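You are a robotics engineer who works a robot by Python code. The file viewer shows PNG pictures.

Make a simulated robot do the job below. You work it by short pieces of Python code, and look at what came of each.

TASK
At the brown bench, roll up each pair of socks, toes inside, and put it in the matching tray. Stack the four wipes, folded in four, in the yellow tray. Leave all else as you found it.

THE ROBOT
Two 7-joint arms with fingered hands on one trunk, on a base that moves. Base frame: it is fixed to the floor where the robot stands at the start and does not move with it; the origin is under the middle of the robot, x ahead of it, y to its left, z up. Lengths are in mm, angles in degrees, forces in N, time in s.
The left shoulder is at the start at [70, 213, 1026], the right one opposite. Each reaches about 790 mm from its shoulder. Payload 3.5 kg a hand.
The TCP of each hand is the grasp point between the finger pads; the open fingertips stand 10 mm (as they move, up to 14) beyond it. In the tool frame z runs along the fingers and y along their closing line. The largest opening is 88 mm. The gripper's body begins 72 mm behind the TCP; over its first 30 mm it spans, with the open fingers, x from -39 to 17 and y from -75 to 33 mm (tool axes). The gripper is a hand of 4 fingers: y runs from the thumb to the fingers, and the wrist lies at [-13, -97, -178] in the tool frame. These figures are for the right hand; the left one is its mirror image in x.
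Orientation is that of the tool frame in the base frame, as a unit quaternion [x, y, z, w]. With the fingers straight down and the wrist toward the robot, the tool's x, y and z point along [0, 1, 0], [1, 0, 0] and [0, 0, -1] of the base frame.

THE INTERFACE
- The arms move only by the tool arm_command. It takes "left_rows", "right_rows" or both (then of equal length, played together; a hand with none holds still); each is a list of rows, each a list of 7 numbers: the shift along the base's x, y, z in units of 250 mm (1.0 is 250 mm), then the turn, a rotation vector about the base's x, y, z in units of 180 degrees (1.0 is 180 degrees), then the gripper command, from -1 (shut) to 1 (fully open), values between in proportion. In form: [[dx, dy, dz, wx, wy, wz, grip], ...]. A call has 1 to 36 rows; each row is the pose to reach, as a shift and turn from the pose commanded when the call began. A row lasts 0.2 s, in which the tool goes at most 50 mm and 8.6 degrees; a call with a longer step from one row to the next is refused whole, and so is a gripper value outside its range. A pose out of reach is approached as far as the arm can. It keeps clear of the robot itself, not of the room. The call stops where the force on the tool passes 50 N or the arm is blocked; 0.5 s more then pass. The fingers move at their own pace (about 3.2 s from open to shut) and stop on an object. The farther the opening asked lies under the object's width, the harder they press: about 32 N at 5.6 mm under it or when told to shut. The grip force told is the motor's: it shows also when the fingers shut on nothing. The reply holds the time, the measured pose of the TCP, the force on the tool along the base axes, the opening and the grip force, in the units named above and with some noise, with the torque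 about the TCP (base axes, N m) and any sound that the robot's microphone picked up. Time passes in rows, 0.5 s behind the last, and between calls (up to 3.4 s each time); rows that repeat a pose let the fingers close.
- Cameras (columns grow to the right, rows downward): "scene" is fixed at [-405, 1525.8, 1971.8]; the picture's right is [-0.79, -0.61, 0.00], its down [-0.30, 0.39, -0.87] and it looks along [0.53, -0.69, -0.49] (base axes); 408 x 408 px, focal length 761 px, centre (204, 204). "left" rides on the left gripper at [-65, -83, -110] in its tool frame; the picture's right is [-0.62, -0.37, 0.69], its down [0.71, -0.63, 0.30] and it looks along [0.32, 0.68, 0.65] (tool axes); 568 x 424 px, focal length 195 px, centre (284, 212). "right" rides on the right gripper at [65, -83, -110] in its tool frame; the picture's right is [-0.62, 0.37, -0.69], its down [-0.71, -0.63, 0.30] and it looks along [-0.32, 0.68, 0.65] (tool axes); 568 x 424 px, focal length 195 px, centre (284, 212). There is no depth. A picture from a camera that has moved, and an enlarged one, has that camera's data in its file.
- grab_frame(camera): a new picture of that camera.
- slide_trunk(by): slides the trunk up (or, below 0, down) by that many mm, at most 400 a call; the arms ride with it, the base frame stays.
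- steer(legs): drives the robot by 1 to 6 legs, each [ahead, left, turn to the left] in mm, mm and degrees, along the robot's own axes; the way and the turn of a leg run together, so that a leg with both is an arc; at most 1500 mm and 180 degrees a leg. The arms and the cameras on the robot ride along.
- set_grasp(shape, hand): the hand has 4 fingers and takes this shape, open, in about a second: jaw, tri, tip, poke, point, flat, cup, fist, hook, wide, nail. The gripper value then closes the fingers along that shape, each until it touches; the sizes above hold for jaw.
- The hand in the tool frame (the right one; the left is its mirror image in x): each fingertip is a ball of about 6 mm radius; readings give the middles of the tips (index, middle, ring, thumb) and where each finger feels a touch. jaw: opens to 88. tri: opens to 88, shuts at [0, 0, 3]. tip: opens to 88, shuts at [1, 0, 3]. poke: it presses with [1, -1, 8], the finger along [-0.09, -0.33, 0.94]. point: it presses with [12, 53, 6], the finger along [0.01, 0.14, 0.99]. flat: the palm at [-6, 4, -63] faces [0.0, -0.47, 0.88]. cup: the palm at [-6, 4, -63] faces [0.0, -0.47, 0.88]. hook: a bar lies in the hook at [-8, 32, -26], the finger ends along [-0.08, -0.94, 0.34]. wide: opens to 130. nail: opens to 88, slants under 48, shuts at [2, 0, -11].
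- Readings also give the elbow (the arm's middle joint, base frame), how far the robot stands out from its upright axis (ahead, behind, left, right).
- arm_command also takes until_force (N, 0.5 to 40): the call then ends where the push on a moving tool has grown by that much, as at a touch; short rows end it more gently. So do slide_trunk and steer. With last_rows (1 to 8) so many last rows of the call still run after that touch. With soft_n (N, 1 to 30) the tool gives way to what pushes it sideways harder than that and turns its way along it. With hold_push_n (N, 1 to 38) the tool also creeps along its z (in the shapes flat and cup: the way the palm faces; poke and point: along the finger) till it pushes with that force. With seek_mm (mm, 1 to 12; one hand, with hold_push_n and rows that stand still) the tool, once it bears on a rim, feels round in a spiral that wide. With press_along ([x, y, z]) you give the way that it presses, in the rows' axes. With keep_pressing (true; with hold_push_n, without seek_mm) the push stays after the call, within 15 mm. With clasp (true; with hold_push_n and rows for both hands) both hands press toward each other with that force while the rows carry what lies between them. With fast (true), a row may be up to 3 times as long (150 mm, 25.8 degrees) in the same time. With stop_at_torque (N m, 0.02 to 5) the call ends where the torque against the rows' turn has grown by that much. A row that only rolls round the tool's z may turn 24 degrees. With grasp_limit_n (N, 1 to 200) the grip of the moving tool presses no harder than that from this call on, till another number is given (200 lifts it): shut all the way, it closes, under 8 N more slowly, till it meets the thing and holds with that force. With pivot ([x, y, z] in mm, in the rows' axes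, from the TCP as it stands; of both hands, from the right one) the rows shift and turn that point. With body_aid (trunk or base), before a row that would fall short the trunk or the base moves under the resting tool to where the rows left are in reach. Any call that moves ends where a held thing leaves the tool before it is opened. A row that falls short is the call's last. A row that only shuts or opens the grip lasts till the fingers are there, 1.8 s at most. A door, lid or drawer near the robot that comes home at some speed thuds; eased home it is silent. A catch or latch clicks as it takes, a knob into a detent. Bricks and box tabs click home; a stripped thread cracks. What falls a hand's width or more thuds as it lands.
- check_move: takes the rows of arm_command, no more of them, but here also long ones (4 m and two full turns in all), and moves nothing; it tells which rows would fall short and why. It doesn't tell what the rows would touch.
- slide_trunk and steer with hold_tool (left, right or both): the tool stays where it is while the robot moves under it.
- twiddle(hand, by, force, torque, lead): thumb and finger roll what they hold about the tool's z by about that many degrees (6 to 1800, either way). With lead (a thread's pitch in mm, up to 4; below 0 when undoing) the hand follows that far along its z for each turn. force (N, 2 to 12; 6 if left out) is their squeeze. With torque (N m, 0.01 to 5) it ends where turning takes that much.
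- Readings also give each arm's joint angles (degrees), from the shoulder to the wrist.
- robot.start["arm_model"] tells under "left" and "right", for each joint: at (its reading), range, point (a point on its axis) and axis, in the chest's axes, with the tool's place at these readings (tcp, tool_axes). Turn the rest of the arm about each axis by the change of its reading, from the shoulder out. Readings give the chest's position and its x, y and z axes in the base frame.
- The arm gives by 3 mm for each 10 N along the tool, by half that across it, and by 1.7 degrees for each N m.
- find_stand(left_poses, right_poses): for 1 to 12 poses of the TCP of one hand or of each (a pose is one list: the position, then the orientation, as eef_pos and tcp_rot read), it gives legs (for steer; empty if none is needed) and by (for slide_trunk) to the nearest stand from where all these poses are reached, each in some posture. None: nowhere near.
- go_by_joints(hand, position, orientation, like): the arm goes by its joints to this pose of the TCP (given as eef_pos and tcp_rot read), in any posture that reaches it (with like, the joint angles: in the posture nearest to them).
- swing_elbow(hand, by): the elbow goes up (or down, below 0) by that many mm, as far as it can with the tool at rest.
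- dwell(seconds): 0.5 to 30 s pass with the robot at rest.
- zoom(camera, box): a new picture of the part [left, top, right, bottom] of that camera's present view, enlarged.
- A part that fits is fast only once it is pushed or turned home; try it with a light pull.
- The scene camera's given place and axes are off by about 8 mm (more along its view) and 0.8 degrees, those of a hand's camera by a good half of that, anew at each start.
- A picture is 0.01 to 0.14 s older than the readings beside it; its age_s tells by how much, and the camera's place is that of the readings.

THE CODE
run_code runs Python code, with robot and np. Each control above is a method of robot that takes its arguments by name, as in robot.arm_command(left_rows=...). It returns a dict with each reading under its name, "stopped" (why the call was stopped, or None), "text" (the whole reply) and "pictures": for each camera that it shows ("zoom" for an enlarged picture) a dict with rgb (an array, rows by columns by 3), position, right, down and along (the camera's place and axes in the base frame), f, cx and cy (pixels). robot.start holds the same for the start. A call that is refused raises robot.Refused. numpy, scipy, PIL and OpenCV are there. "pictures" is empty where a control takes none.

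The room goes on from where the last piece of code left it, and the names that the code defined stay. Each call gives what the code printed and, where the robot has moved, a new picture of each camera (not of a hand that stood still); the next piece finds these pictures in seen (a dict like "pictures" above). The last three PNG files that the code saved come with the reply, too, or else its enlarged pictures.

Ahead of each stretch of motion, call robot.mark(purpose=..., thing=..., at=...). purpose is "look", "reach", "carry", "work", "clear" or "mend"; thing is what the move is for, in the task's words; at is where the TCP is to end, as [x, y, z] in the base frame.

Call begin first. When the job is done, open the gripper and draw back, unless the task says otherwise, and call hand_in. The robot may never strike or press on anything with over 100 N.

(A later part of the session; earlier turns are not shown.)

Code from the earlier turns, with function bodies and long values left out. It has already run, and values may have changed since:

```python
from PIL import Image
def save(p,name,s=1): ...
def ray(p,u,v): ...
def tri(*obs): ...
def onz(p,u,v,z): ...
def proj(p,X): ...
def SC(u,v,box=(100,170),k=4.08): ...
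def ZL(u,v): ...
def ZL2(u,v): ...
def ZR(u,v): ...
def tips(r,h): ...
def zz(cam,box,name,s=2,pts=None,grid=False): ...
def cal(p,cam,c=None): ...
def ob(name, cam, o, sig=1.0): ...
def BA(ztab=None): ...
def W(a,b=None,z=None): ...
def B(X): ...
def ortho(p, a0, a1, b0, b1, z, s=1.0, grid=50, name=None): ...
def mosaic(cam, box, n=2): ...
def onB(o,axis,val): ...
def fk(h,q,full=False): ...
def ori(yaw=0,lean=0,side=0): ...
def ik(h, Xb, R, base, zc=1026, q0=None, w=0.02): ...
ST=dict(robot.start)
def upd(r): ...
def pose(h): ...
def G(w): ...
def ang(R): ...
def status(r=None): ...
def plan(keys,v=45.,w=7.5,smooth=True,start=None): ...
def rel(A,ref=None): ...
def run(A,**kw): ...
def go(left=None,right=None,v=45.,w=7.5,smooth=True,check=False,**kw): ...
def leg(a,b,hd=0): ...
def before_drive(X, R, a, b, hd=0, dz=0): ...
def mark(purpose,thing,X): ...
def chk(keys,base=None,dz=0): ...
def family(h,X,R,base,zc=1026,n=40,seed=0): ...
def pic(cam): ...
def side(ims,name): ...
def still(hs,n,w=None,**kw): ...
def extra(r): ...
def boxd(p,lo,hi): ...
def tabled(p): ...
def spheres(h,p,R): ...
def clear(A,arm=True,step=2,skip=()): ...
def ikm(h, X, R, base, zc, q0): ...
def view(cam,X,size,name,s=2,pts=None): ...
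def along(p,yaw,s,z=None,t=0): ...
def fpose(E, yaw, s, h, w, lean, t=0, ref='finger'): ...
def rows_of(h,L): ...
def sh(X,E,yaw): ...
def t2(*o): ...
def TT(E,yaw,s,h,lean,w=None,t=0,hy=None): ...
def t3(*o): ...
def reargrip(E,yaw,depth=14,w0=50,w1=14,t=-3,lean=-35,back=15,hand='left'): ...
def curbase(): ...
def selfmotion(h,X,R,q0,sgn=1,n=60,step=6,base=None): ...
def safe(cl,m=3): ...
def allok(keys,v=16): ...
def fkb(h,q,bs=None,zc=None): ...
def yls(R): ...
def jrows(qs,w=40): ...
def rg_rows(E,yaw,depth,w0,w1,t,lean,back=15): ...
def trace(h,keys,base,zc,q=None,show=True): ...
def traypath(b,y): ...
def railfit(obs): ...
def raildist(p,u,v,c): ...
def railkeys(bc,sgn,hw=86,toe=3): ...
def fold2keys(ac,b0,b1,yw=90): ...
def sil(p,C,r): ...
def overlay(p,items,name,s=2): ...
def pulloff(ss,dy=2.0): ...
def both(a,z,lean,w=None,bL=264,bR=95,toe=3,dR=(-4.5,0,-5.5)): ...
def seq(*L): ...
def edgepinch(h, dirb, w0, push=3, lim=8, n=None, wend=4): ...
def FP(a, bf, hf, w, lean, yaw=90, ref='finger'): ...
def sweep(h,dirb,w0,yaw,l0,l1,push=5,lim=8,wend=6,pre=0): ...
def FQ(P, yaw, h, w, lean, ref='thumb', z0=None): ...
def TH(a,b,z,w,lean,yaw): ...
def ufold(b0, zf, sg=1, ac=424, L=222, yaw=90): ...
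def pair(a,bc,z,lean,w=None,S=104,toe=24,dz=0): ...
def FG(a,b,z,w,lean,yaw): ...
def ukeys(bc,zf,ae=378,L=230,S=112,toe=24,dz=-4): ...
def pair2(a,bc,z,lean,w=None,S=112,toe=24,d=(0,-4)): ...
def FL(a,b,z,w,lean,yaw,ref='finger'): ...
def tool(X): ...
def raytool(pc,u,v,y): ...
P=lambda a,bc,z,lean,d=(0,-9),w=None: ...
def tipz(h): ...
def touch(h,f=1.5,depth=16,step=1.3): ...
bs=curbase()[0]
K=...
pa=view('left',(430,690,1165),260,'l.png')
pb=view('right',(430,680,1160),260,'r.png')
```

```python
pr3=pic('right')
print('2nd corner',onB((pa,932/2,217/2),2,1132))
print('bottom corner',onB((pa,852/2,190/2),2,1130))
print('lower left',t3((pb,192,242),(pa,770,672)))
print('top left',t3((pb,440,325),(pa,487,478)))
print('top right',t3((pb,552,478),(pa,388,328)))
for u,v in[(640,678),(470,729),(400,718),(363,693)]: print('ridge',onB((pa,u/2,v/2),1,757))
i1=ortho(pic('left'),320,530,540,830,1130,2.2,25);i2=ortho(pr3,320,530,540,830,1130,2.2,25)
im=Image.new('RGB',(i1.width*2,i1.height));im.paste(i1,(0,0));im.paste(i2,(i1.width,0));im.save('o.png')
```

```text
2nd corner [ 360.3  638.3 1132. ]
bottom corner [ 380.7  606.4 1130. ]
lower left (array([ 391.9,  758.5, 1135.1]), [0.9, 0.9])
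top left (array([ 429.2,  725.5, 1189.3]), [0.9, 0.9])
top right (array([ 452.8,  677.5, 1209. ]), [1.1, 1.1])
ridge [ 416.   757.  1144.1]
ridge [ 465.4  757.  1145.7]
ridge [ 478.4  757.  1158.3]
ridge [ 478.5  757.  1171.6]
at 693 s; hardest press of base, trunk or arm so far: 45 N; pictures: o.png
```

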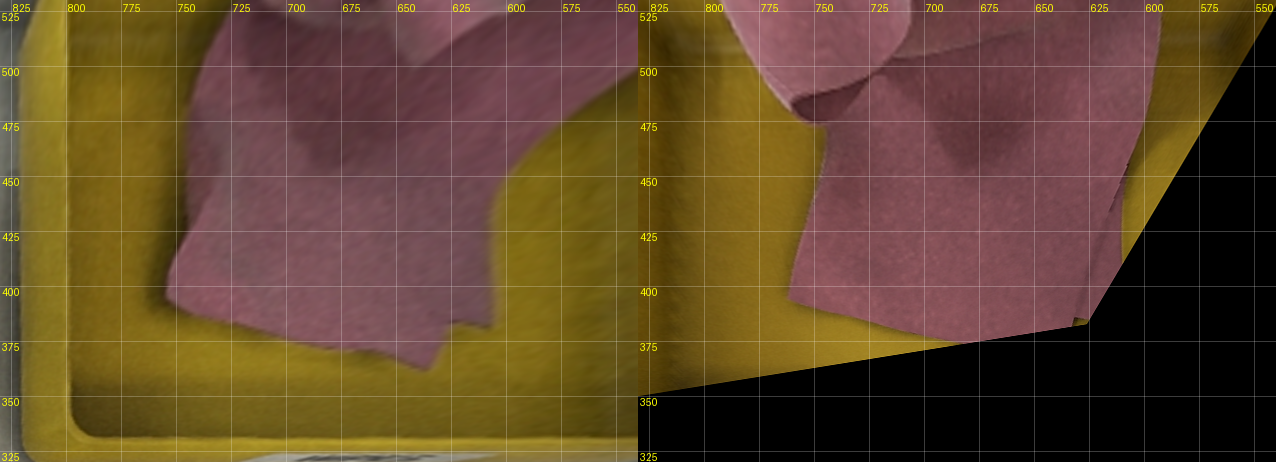

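```python
K={'right':[((488,680,1226),ori(50,-15,-15),None),((488,678,1204),ori(50,-15,-15),None),((470,674,1183),ori(54,-12,-13),None),((440,670,1165),ori(60,-8,-10),None),((410,666,1153),ori(66,-4,-6),None),((394,664,1147),ori(69,-3,-4),None)]}
mark('mend','pink wipe',(394,664,1147))
if allok(K,12): go(**K,v=11,w=6)
status();print(tipz('right').round(1))
pa=view('left',(430,690,1140),240,'l.png');pb=view('right',(420,670,1140),230,'r.png')
```

```text
left [ 397.4  859.8 1225.7] yaw/lean/side [-50.1 -14.8   0.2] w 39.2 gf 0.1 F [-0.3, -0.7, -0.4] q [121, 32, 88, 51, 68, -33, -104] elbow [  65.8 1023.5 1309. ]
right [ 394.7  663.3 1146.8] yaw/lean/side [68.7 -2.9 -4.2] w 0.0 gf 6.9 F [0.2, 1.2, 0.6] q [128, 9, 48, 58, 20, -49, -72] elbow [  87.5  437.6 1337. ]
t 697.0 base [-231.8  674.1] 0.2 chest z 1171.3 stopped None
[[ 391.7  666.6 1144. ]
 [ 404.1  659.3 1143.7]
 [ 416.   652.4 1148.6]
 [ 392.5  654.1 1142.2]]
at 697 s; hardest press of base, trunk or arm so far: 45 N; pictures: scene, right, l.png, r.png
```

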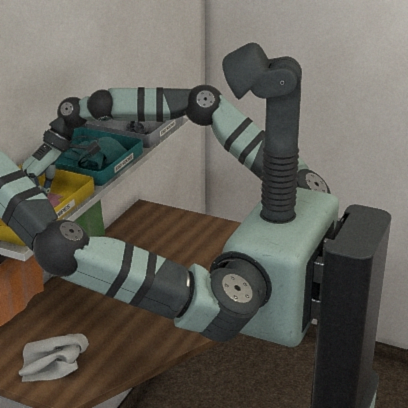

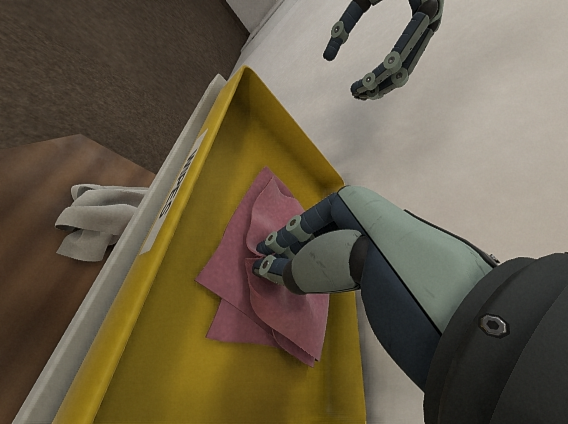

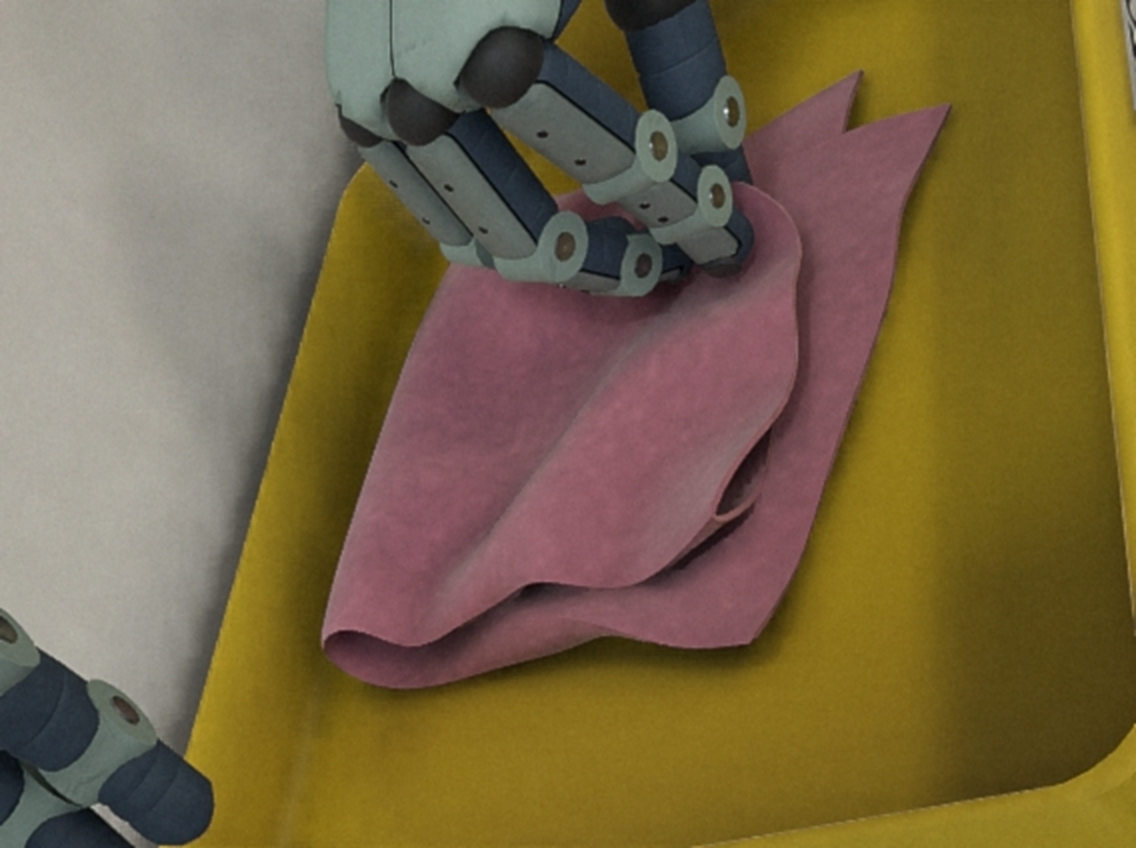

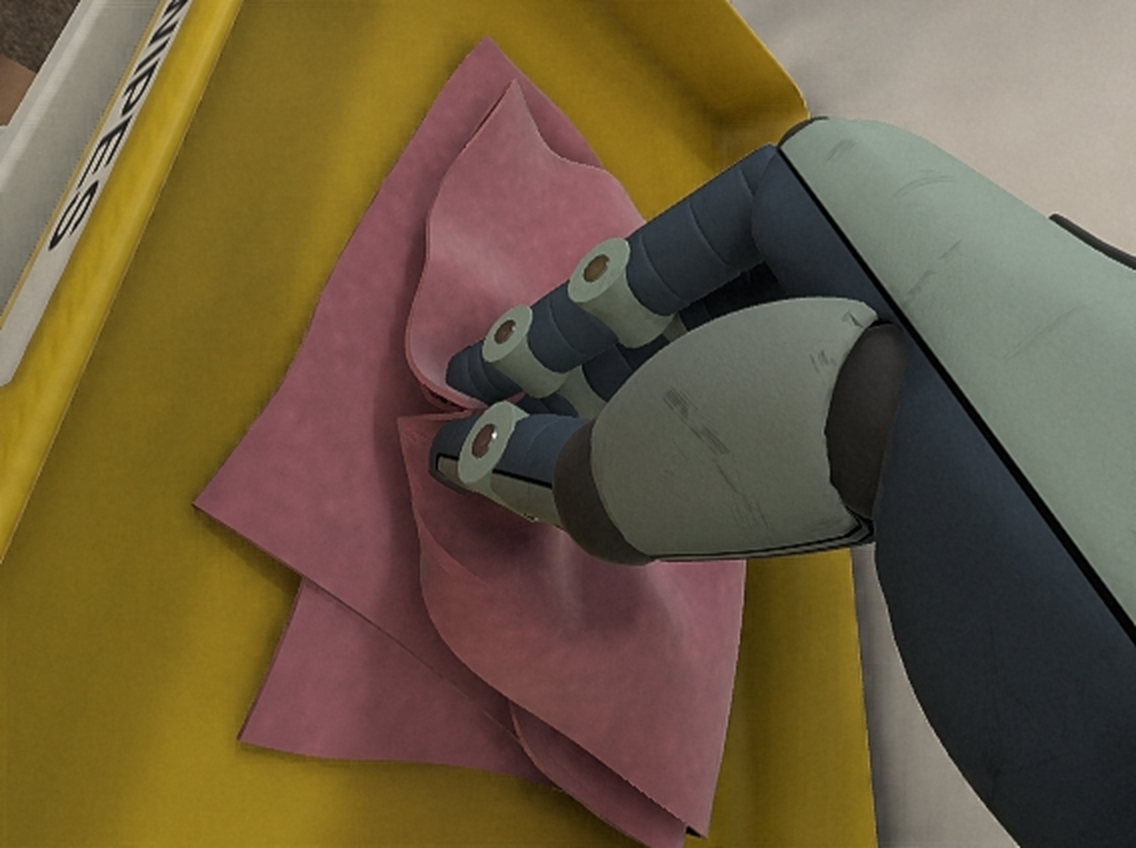

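```python
K={'right':[((393,661,1162),ori(69,-3,-2),None),((382,652,1170),ori(69,-3,0),None)]}
mark('mend','pink wipe',(382,652,1170))
go(**K,v=11,w=6)
status()
pa=view('left',(420,680,1140),220,'l.png');pb=view('right',(410,660,1145),200,'r.png')
```

```text
left [ 397.2  859.6 1225.9] yaw/lean/side [-50.1 -14.8   0.2] w 39.2 gf 0.1 F [0.2, -0.9, -0.3] q [121, 32, 88, 51, 68, -33, -104] elbow [  65.8 1023.5 1309. ]
right [ 382.2  651.3 1169.8] yaw/lean/side [69.4 -3.2  0.1] w 0.0 gf 7.1 F [0.3, 1.2, 0.5] q [129, 10, 48, 56, 20, -57, -70] elbow [  82.8  431.6 1342.8]
t 698.1 base [-231.8  674.1] 0.2 chest z 1171.6 stopped None
at 698 s; hardest press of base, trunk or arm so far: 45 N; pictures: scene, right, l.png, r.png
```

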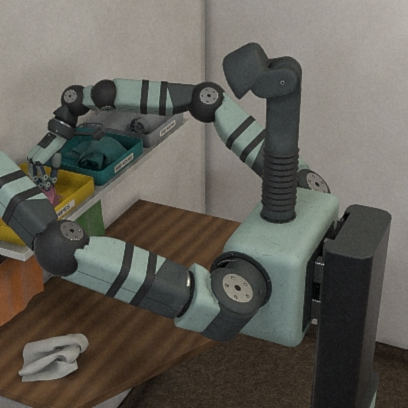

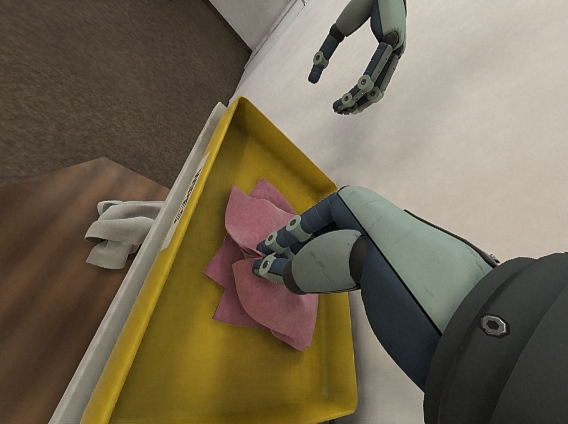

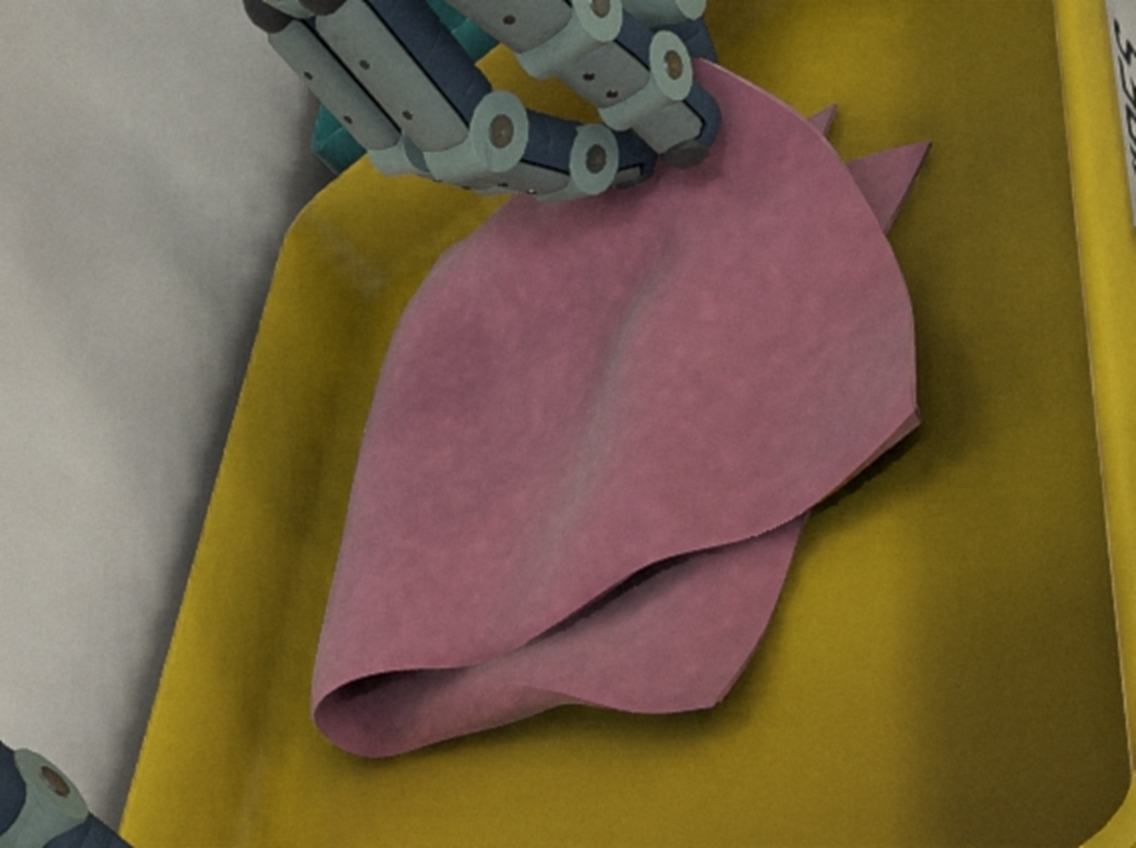

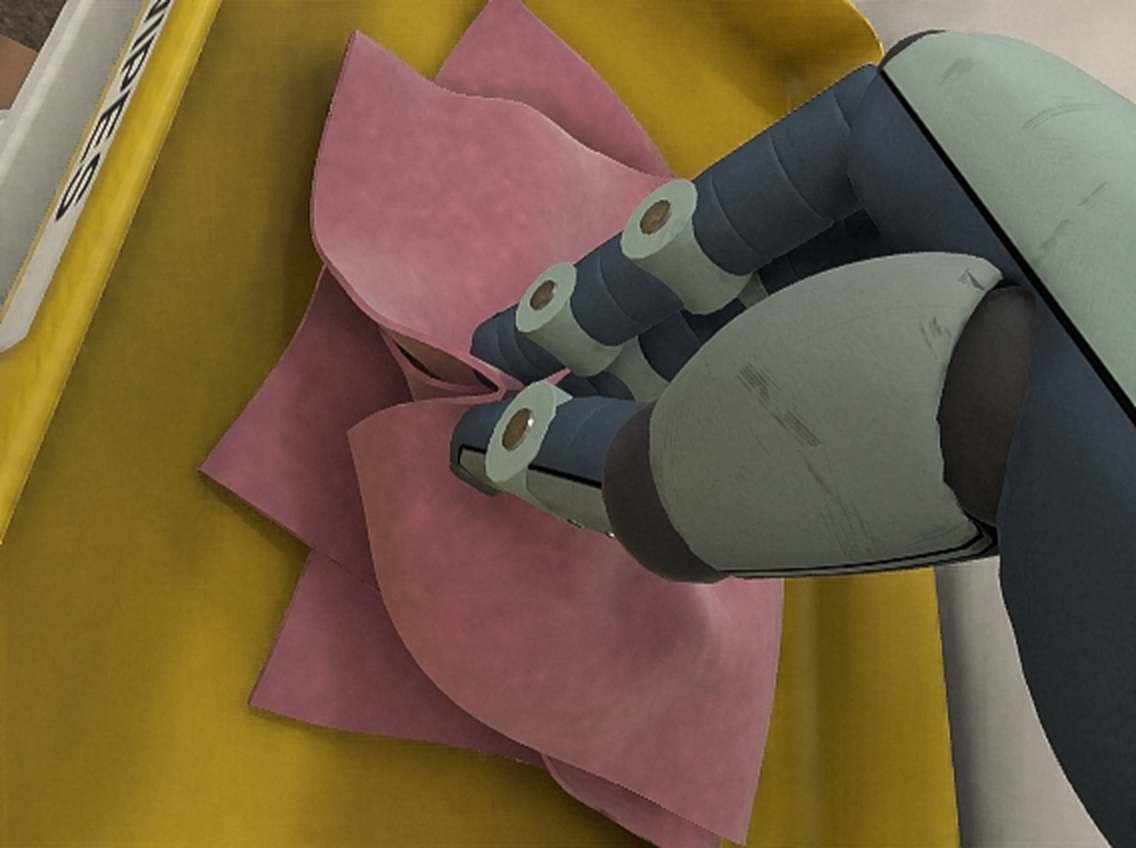

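```python
K={'right':[((383,656,1154),ori(70,-3,-3),None),((386,668,1143),ori(70,-3,-6),None)]}
mark('mend','pink wipe',(386,668,1139))
go(**K,v=10,w=6)
touch('right',1.5,8,1.0)
status()
pa=view('left',(420,680,1140),220,'l.png');pb=view('right',(410,660,1140),200,'r.png')
```

```text
STOP: stopped in row 5 (right hand): the force on the tool changed by as much as was asked; the commanded pose now lies on the row's line, as far along as the tool got
right [ 385.6  668.  1142.1] [0.6, 1.1, 1.8] [1139.2 1139.4 1144.5 1137.6]
left [ 397.4  859.6 1225.9] yaw/lean/side [-50.1 -14.8   0.2] w 39.2 gf 0.1 F [-0.3, -1.0, -0.2] q [122, 32, 88, 50, 68, -34, -104] elbow [  66.1 1021.2 1308.9]
right [ 385.6  668.  1142.1] yaw/lean/side [70.  -2.9 -6. ] w 0.0 gf 6.7 F [0.6, 1.1, 1.8] q [129, 11, 50, 63, 23, -45, -75] elbow [  83.7  430.4 1339.9]
t 700.9 base [-231.8  674.1] 0.2 chest z 1170.0 stopped stopped in row 5 (right hand): the force on the tool changed by as much as was asked; the commanded pose now lies on the row's line, as far along as the tool got
at 701 s; hardest press of base, trunk or arm so far: 45 N; pictures: scene, right, l.png, r.png
```

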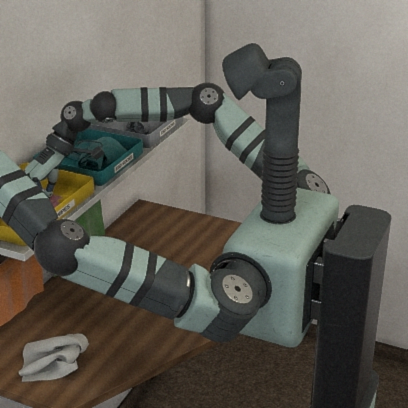

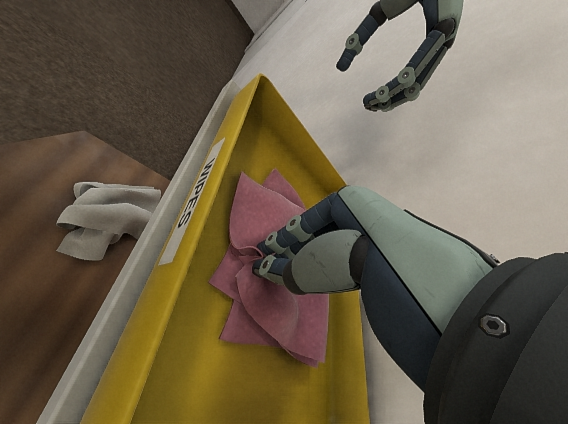

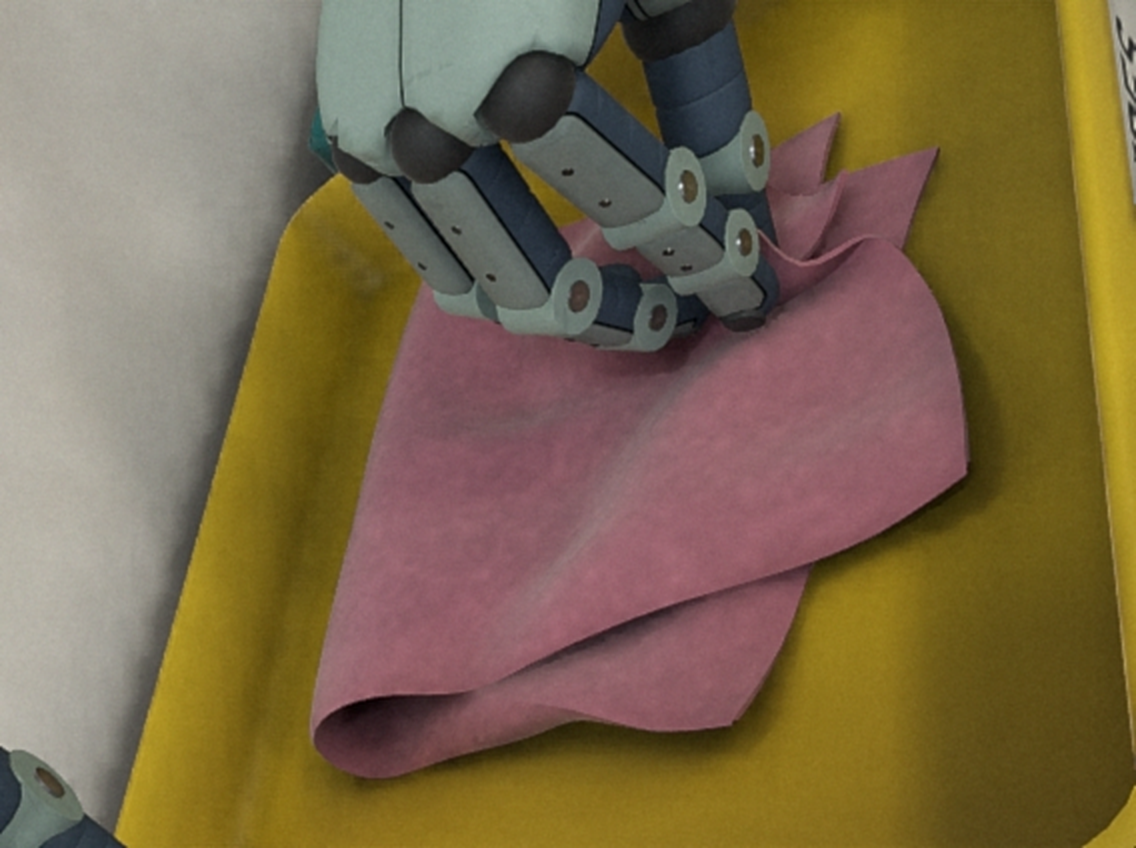

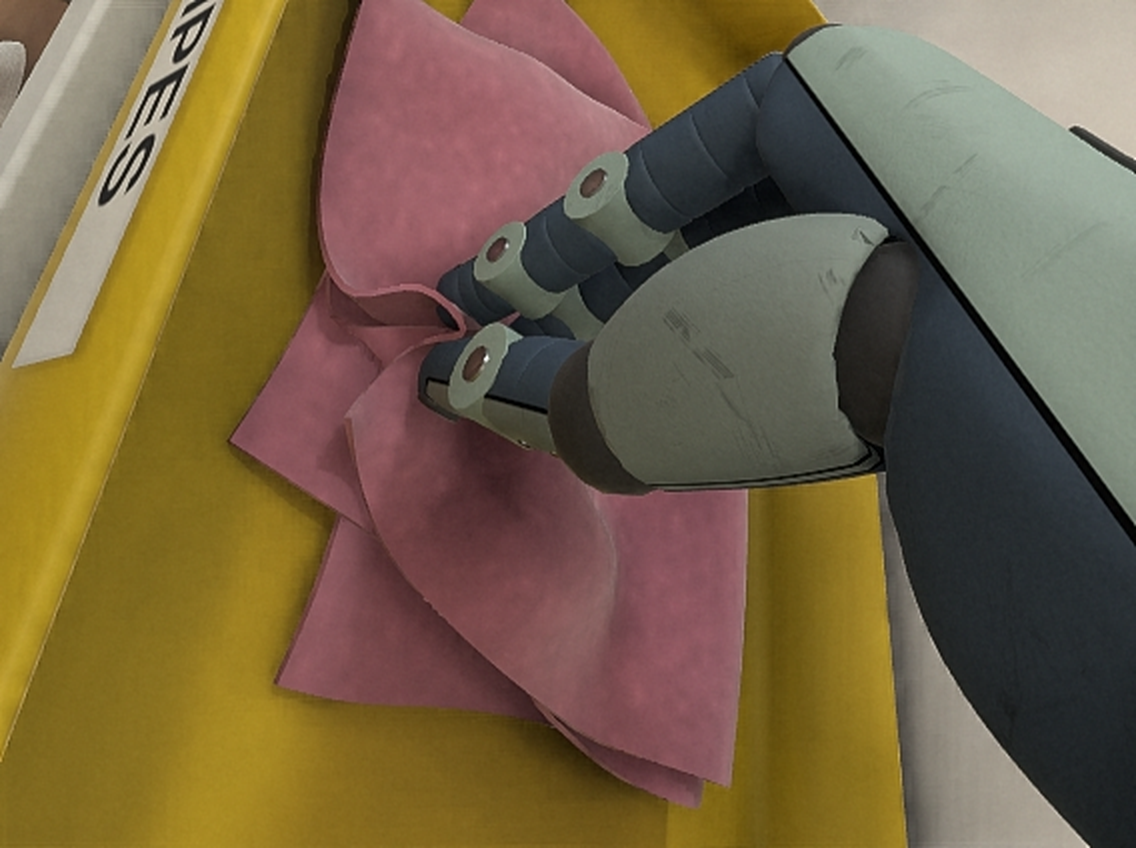

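```python
p0=B(pose('right')[0])
go(right=[(p0+[0,0,-0.5],None,12),(p0+[1,0,-0.8],None,26),(p0+[2,1,-0.8],None,40)],v=2,w=6)
still(['right'],1)
status()
pa=view('left',(420,680,1140),220,'l.png');pb=view('right',(410,660,1140),200,'r.png')
```

```text
left [ 397.5  859.8 1226. ] yaw/lean/side [-50.1 -14.8   0.2] w 39.2 gf 0.0 F [-0.1, -1.0, -0.2] q [122, 32, 88, 50, 68, -34, -104] elbow [  66.2 1022.2 1309. ]
right [ 387.6  668.8 1141.5] yaw/lean/side [70.  -2.9 -6. ] w 38.9 gf 0.0 F [0.3, 1.3, 0.4] q [128, 10, 50, 62, 23, -46, -75] elbow [  85.   432.2 1339. ]
t 702.8 base [-231.8  674.1] 0.2 chest z 1170.0 stopped None
at 703 s; hardest press of base, trunk or arm so far: 45 N; pictures: scene, right, l.png, r.png
```

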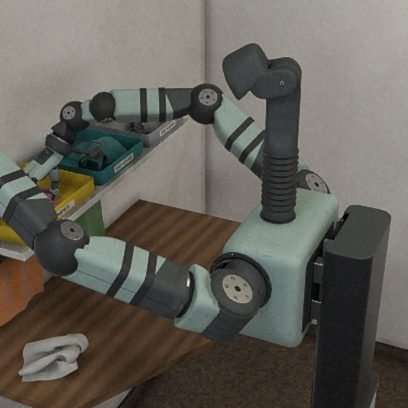

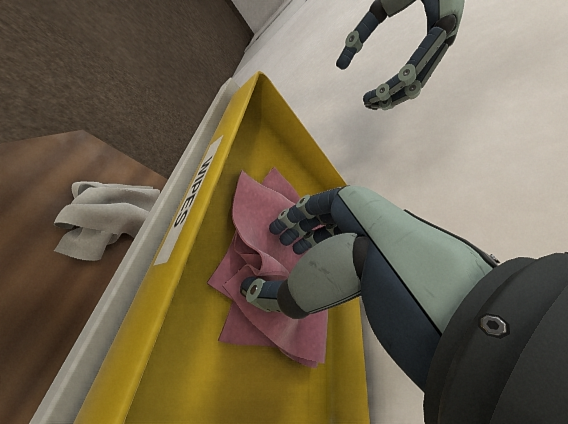

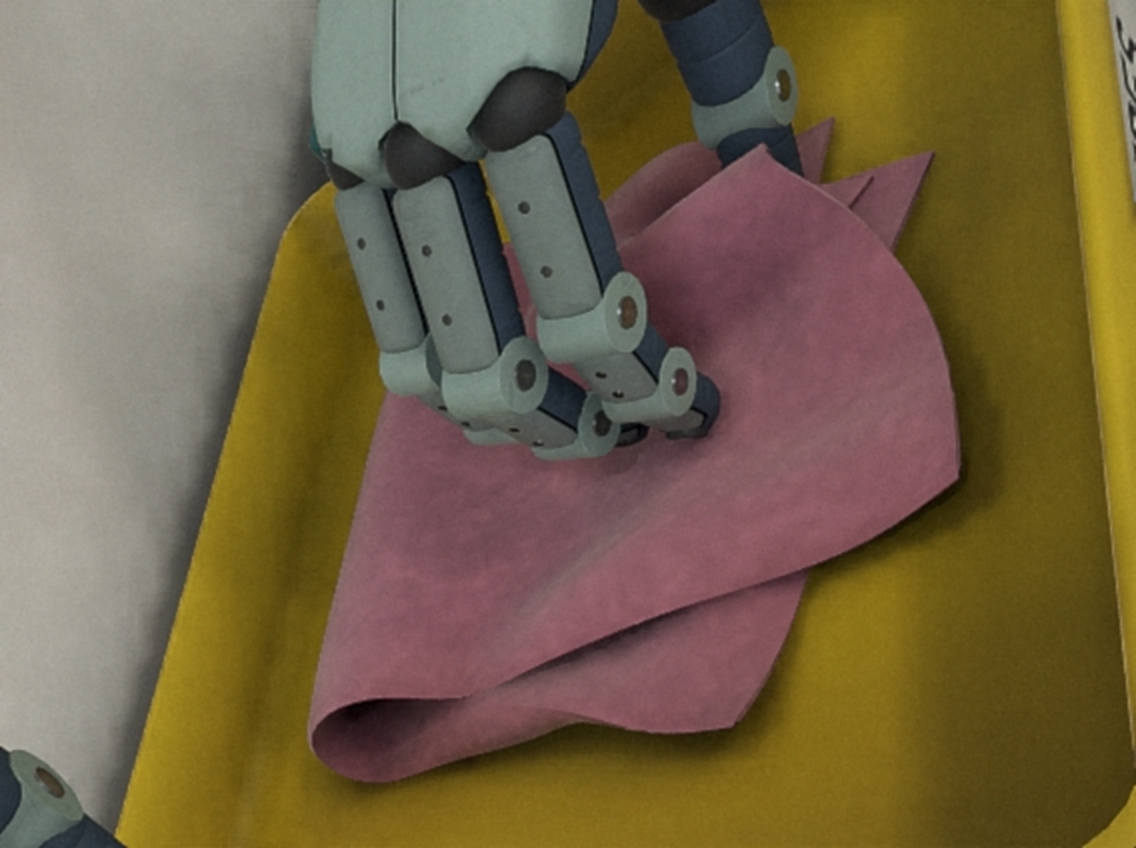

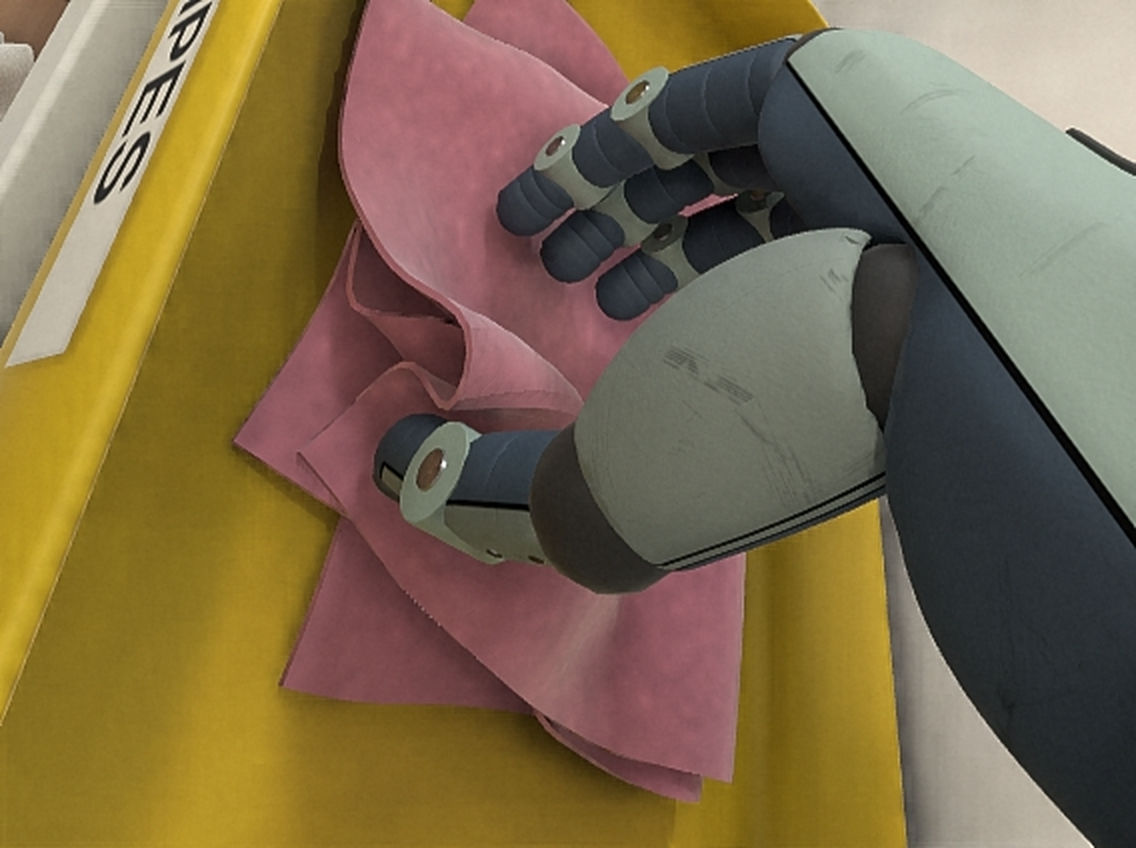

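```python
pr3=pic('right');pl3=pic('left')
print('2nd corner',t3((pb,234,441),(pa,934,152)))
print('bottom corner',t3((pb,280,685),(pa,834,117)))
print('top right',t3((pb,298,455),(pa,871,175)))
print('lower left',t3((pr3,275*2,167*2),(pa,738,722)))
print('top left',t3((pr3,243*2,168*2),(pa,959,477)))
print('hump',t3((pb,447,403),(pa,765,144)))
print('fold right',onB((pb,731/2,780/2),2,1142),onB((pb,700/2,800/2),2,1136))
for u,v in[(310,745),(385,698),(385,782),(470,696),(585,724),(740,593)]: print('ridge',onB((pa,u/2,v/2),1,752),onB((pa,u/2,v/2),1,742))
i1=ortho(pl3,320,530,540,830,1134,2.2,25);i2=ortho(pr3,320,530,540,830,1134,2.2,25)
im=Image.new('RGB',(i1.width*2,i1.height));im.paste(i1,(0,0));im.paste(i2,(i1.width,0));im.save('o.png')
```

```text
2nd corner (array([ 351.2,  642.7, 1130.8]), [0.9, 0.9])
bottom corner (array([ 368.9,  615.5, 1131.3]), [1.5, 1.5])
top right (array([ 360.9,  642.9, 1133. ]), [1.5, 1.5])
lower left (array([ 382.8,  763.5, 1132.7]), [0.9, 0.9])
top left (array([ 347.5,  730.2, 1135.5]), [0.6, 0.6])
hump (array([ 368.6,  650.5, 1155.2]), [2.5, 2.5])
fold right [ 467.4  607.6 1142. ] [ 466.1  603.6 1136. ]
ridge [ 469.   752.  1150.7] [ 481.6  742.  1140. ]
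ridge [ 443.2  752.  1156.3] [ 454.1  742.  1146. ]
ridge [ 464.4  752.  1131.4] [ 476.7  742.  1119.4]
ridge [ 428.5  752.  1148.7] [ 438.3  742.  1137.9]
ridge [ 415.5  752.  1130.6] [ 424.5  742.  1118.5]
ridge [ 374.2  752.  1150.7] [ 380.5  742.  1140. ]
at 703 s; hardest press of base, trunk or arm so far: 45 N; pictures: o.png
```

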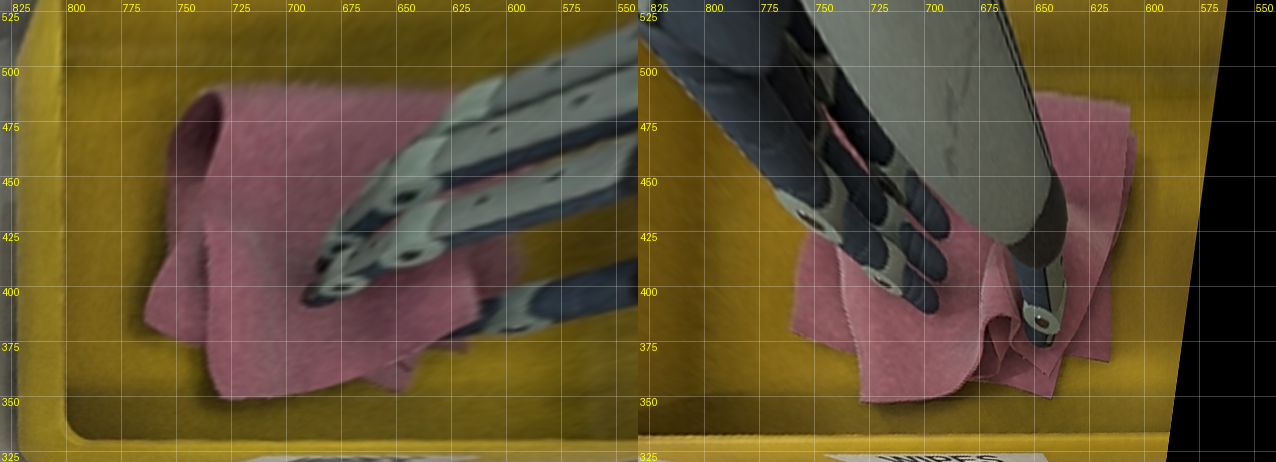

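```python
K={'left':[TH(390,790,1200,20,-20,-55),TH(391,758,1160,4,-20,-55),TH(392,755,1143,4,-20,-55)]}
ok=allok(K,25);print(ok,clear(plan(K,25)))
if ok:
    mark('mend','pink wipe',K['left'][-1][0])
    go(**K,v=[30,25,12])
    touch('left',2.5,14,1.2)
    status()
    pa=view('left',(400,720,1140),200,'l.png');pb=view('right',(400,700,1140),220,'r.png')
```

```text
True {'left': {'trays': (25, 'knuckle', 6)}}
STOP: stopped in row 9 (left hand): the force on the tool changed by as much as was asked; the commanded pose now lies on the row's line, as far along as the tool got
left [ 397.   748.8 1141.7] [0.6, -0.5, 1.8] [1140.2 1141.4 1144.1 1135.2]
left [ 397.   748.8 1141.7] yaw/lean/side [-54.8 -19.9  -0.2] w 2.2 gf 0.1 F [0.6, -0.5, 1.8] q [104, 34, 99, 74, 52, -17, -93] elbow [  91.1 1030.7 1239. ]
right [ 387.5  668.7 1141.3] yaw/lean/side [70.  -2.9 -6. ] w 38.9 gf 0.1 F [0.5, 1.3, 0.7] q [128, 10, 50, 62, 23, -46, -75] elbow [  85.3  432.9 1338.1]
t 707.7 base [-231.8  674.1] 0.2 chest z 1169.6 stopped stopped in row 9 (left hand): the force on the tool changed by as much as was asked; the commanded pose now lies on the row's line, as far along as the tool got
at 708 s; hardest press of base, trunk or arm so far: 45 N; pictures: scene, left, l.png, r.png
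```

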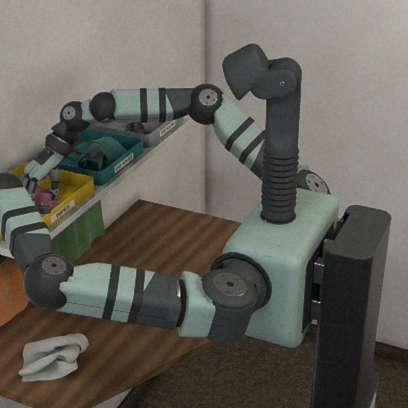

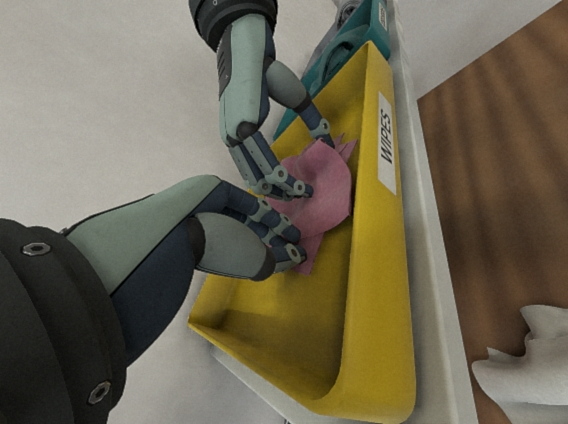

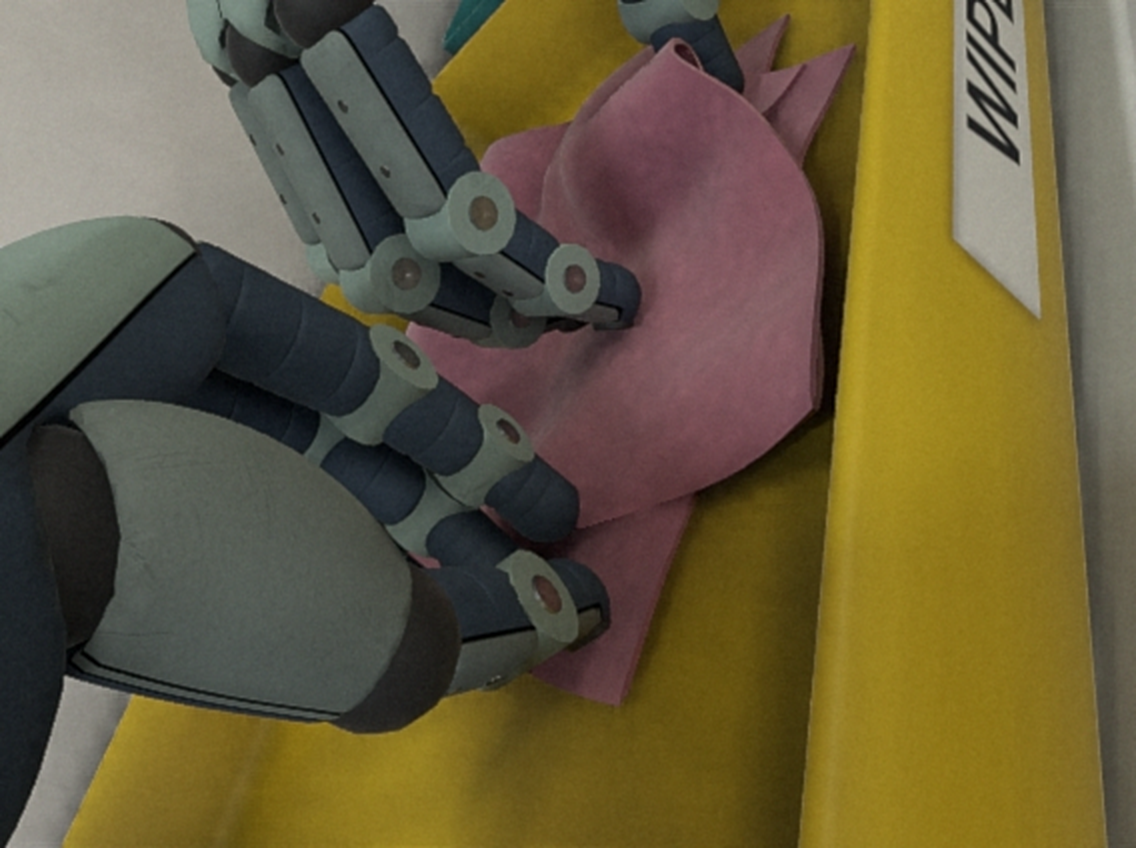

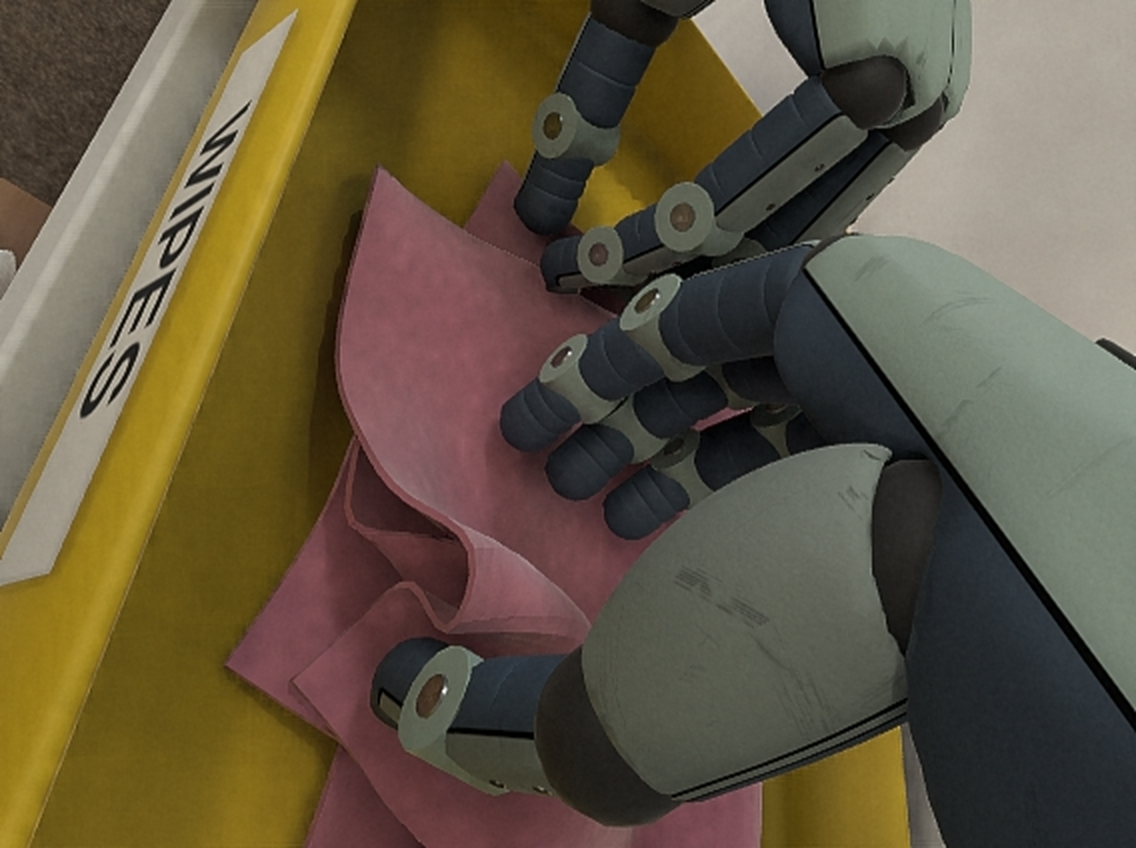

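```python
go(left=[TH(392.5,755,1134.6,14,-24,-30)],v=10,w=7)
print(ST['left_contact_force'],tipz('left').round(1))
go(right=[((387.5,668.7,1140.5),ori(70,0,-5),None)],v=5,w=4)
touch('right',2.0,6,0.8)
tp=tipz('right');th=tp[3].copy();print(tp.round(1))
def spreadpose(th,w,yaw,lean=0,side=-5):
    R=ori(yaw,lean,side);off=R.apply([0,-(w/2+6.3),2.8]);return (B(W(th)-off),R,w)
print(spreadpose(th,39,70)[0],B(pose('right')[0]))
mark('mend','pink wipe',spreadpose(th,56,61)[0])
go(right=[spreadpose(th-[0,0,0.5],47,66),spreadpose(th-[0,0,0.8],56,61)],v=2.5,w=2)
status();print(tipz('right').round(1))
pa=view('left',(400,720,1140),200,'l.png');pb=view('right',(400,700,1140),220,'r.png')
```

```text
[0.1, -0.7, 3.1] [[ 410.7  738.6 1147. ]
 [ 418.   749.8 1146.8]
 [ 423.8  762.4 1150.4]
 [ 390.7  755.8 1136.1]]
STOP: stopped in row 7 (right hand): the force on the tool changed by as much as was asked; the commanded pose now lies on the row's line, as far along as the tool got
right [ 386.9  668.9 1136.6] [0.7, 1.4, 2.4] [1133.8 1134.9 1138.8 1133.9]
[[ 391.2  695.3 1133.8]
 [ 404.4  689.7 1134.9]
 [ 417.3  685.4 1138.8]
 [ 378.2  644.3 1133.9]]
[ 386.8  668.6 1136.7] [ 386.9  668.9 1136.6]
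left [ 401.5  749.3 1144.9] yaw/lean/side [-29.8 -24.5   0.2] w 14.4 gf 0.2 F [-0.2, -0.6, 1.0] q [104, 37, 99, 92, 52, 15, -68] elbow [  83.2 1045.2 1236. ]
right [ 394.9  674.1 1136.1] yaw/lean/side [61.2  0.  -4.9] w 59.8 gf 2.2 F [0.7, 0.7, 2.2] q [128, 6, 49, 59, 27, -44, -68] elbow [  86.2  454.3 1338. ]
t 713.5 base [-231.8  674.1] 0.2 chest z 1169.6 stopped None
[[ 407.9  708.5 1131. ]
 [ 419.5  699.6 1134. ]
 [ 431.5  693.  1138.3]
 [ 376.7  642.  1133.4]]
at 714 s; hardest press of base, trunk or arm so far: 45 N; pictures: scene, right, left, l.png, r.png
```

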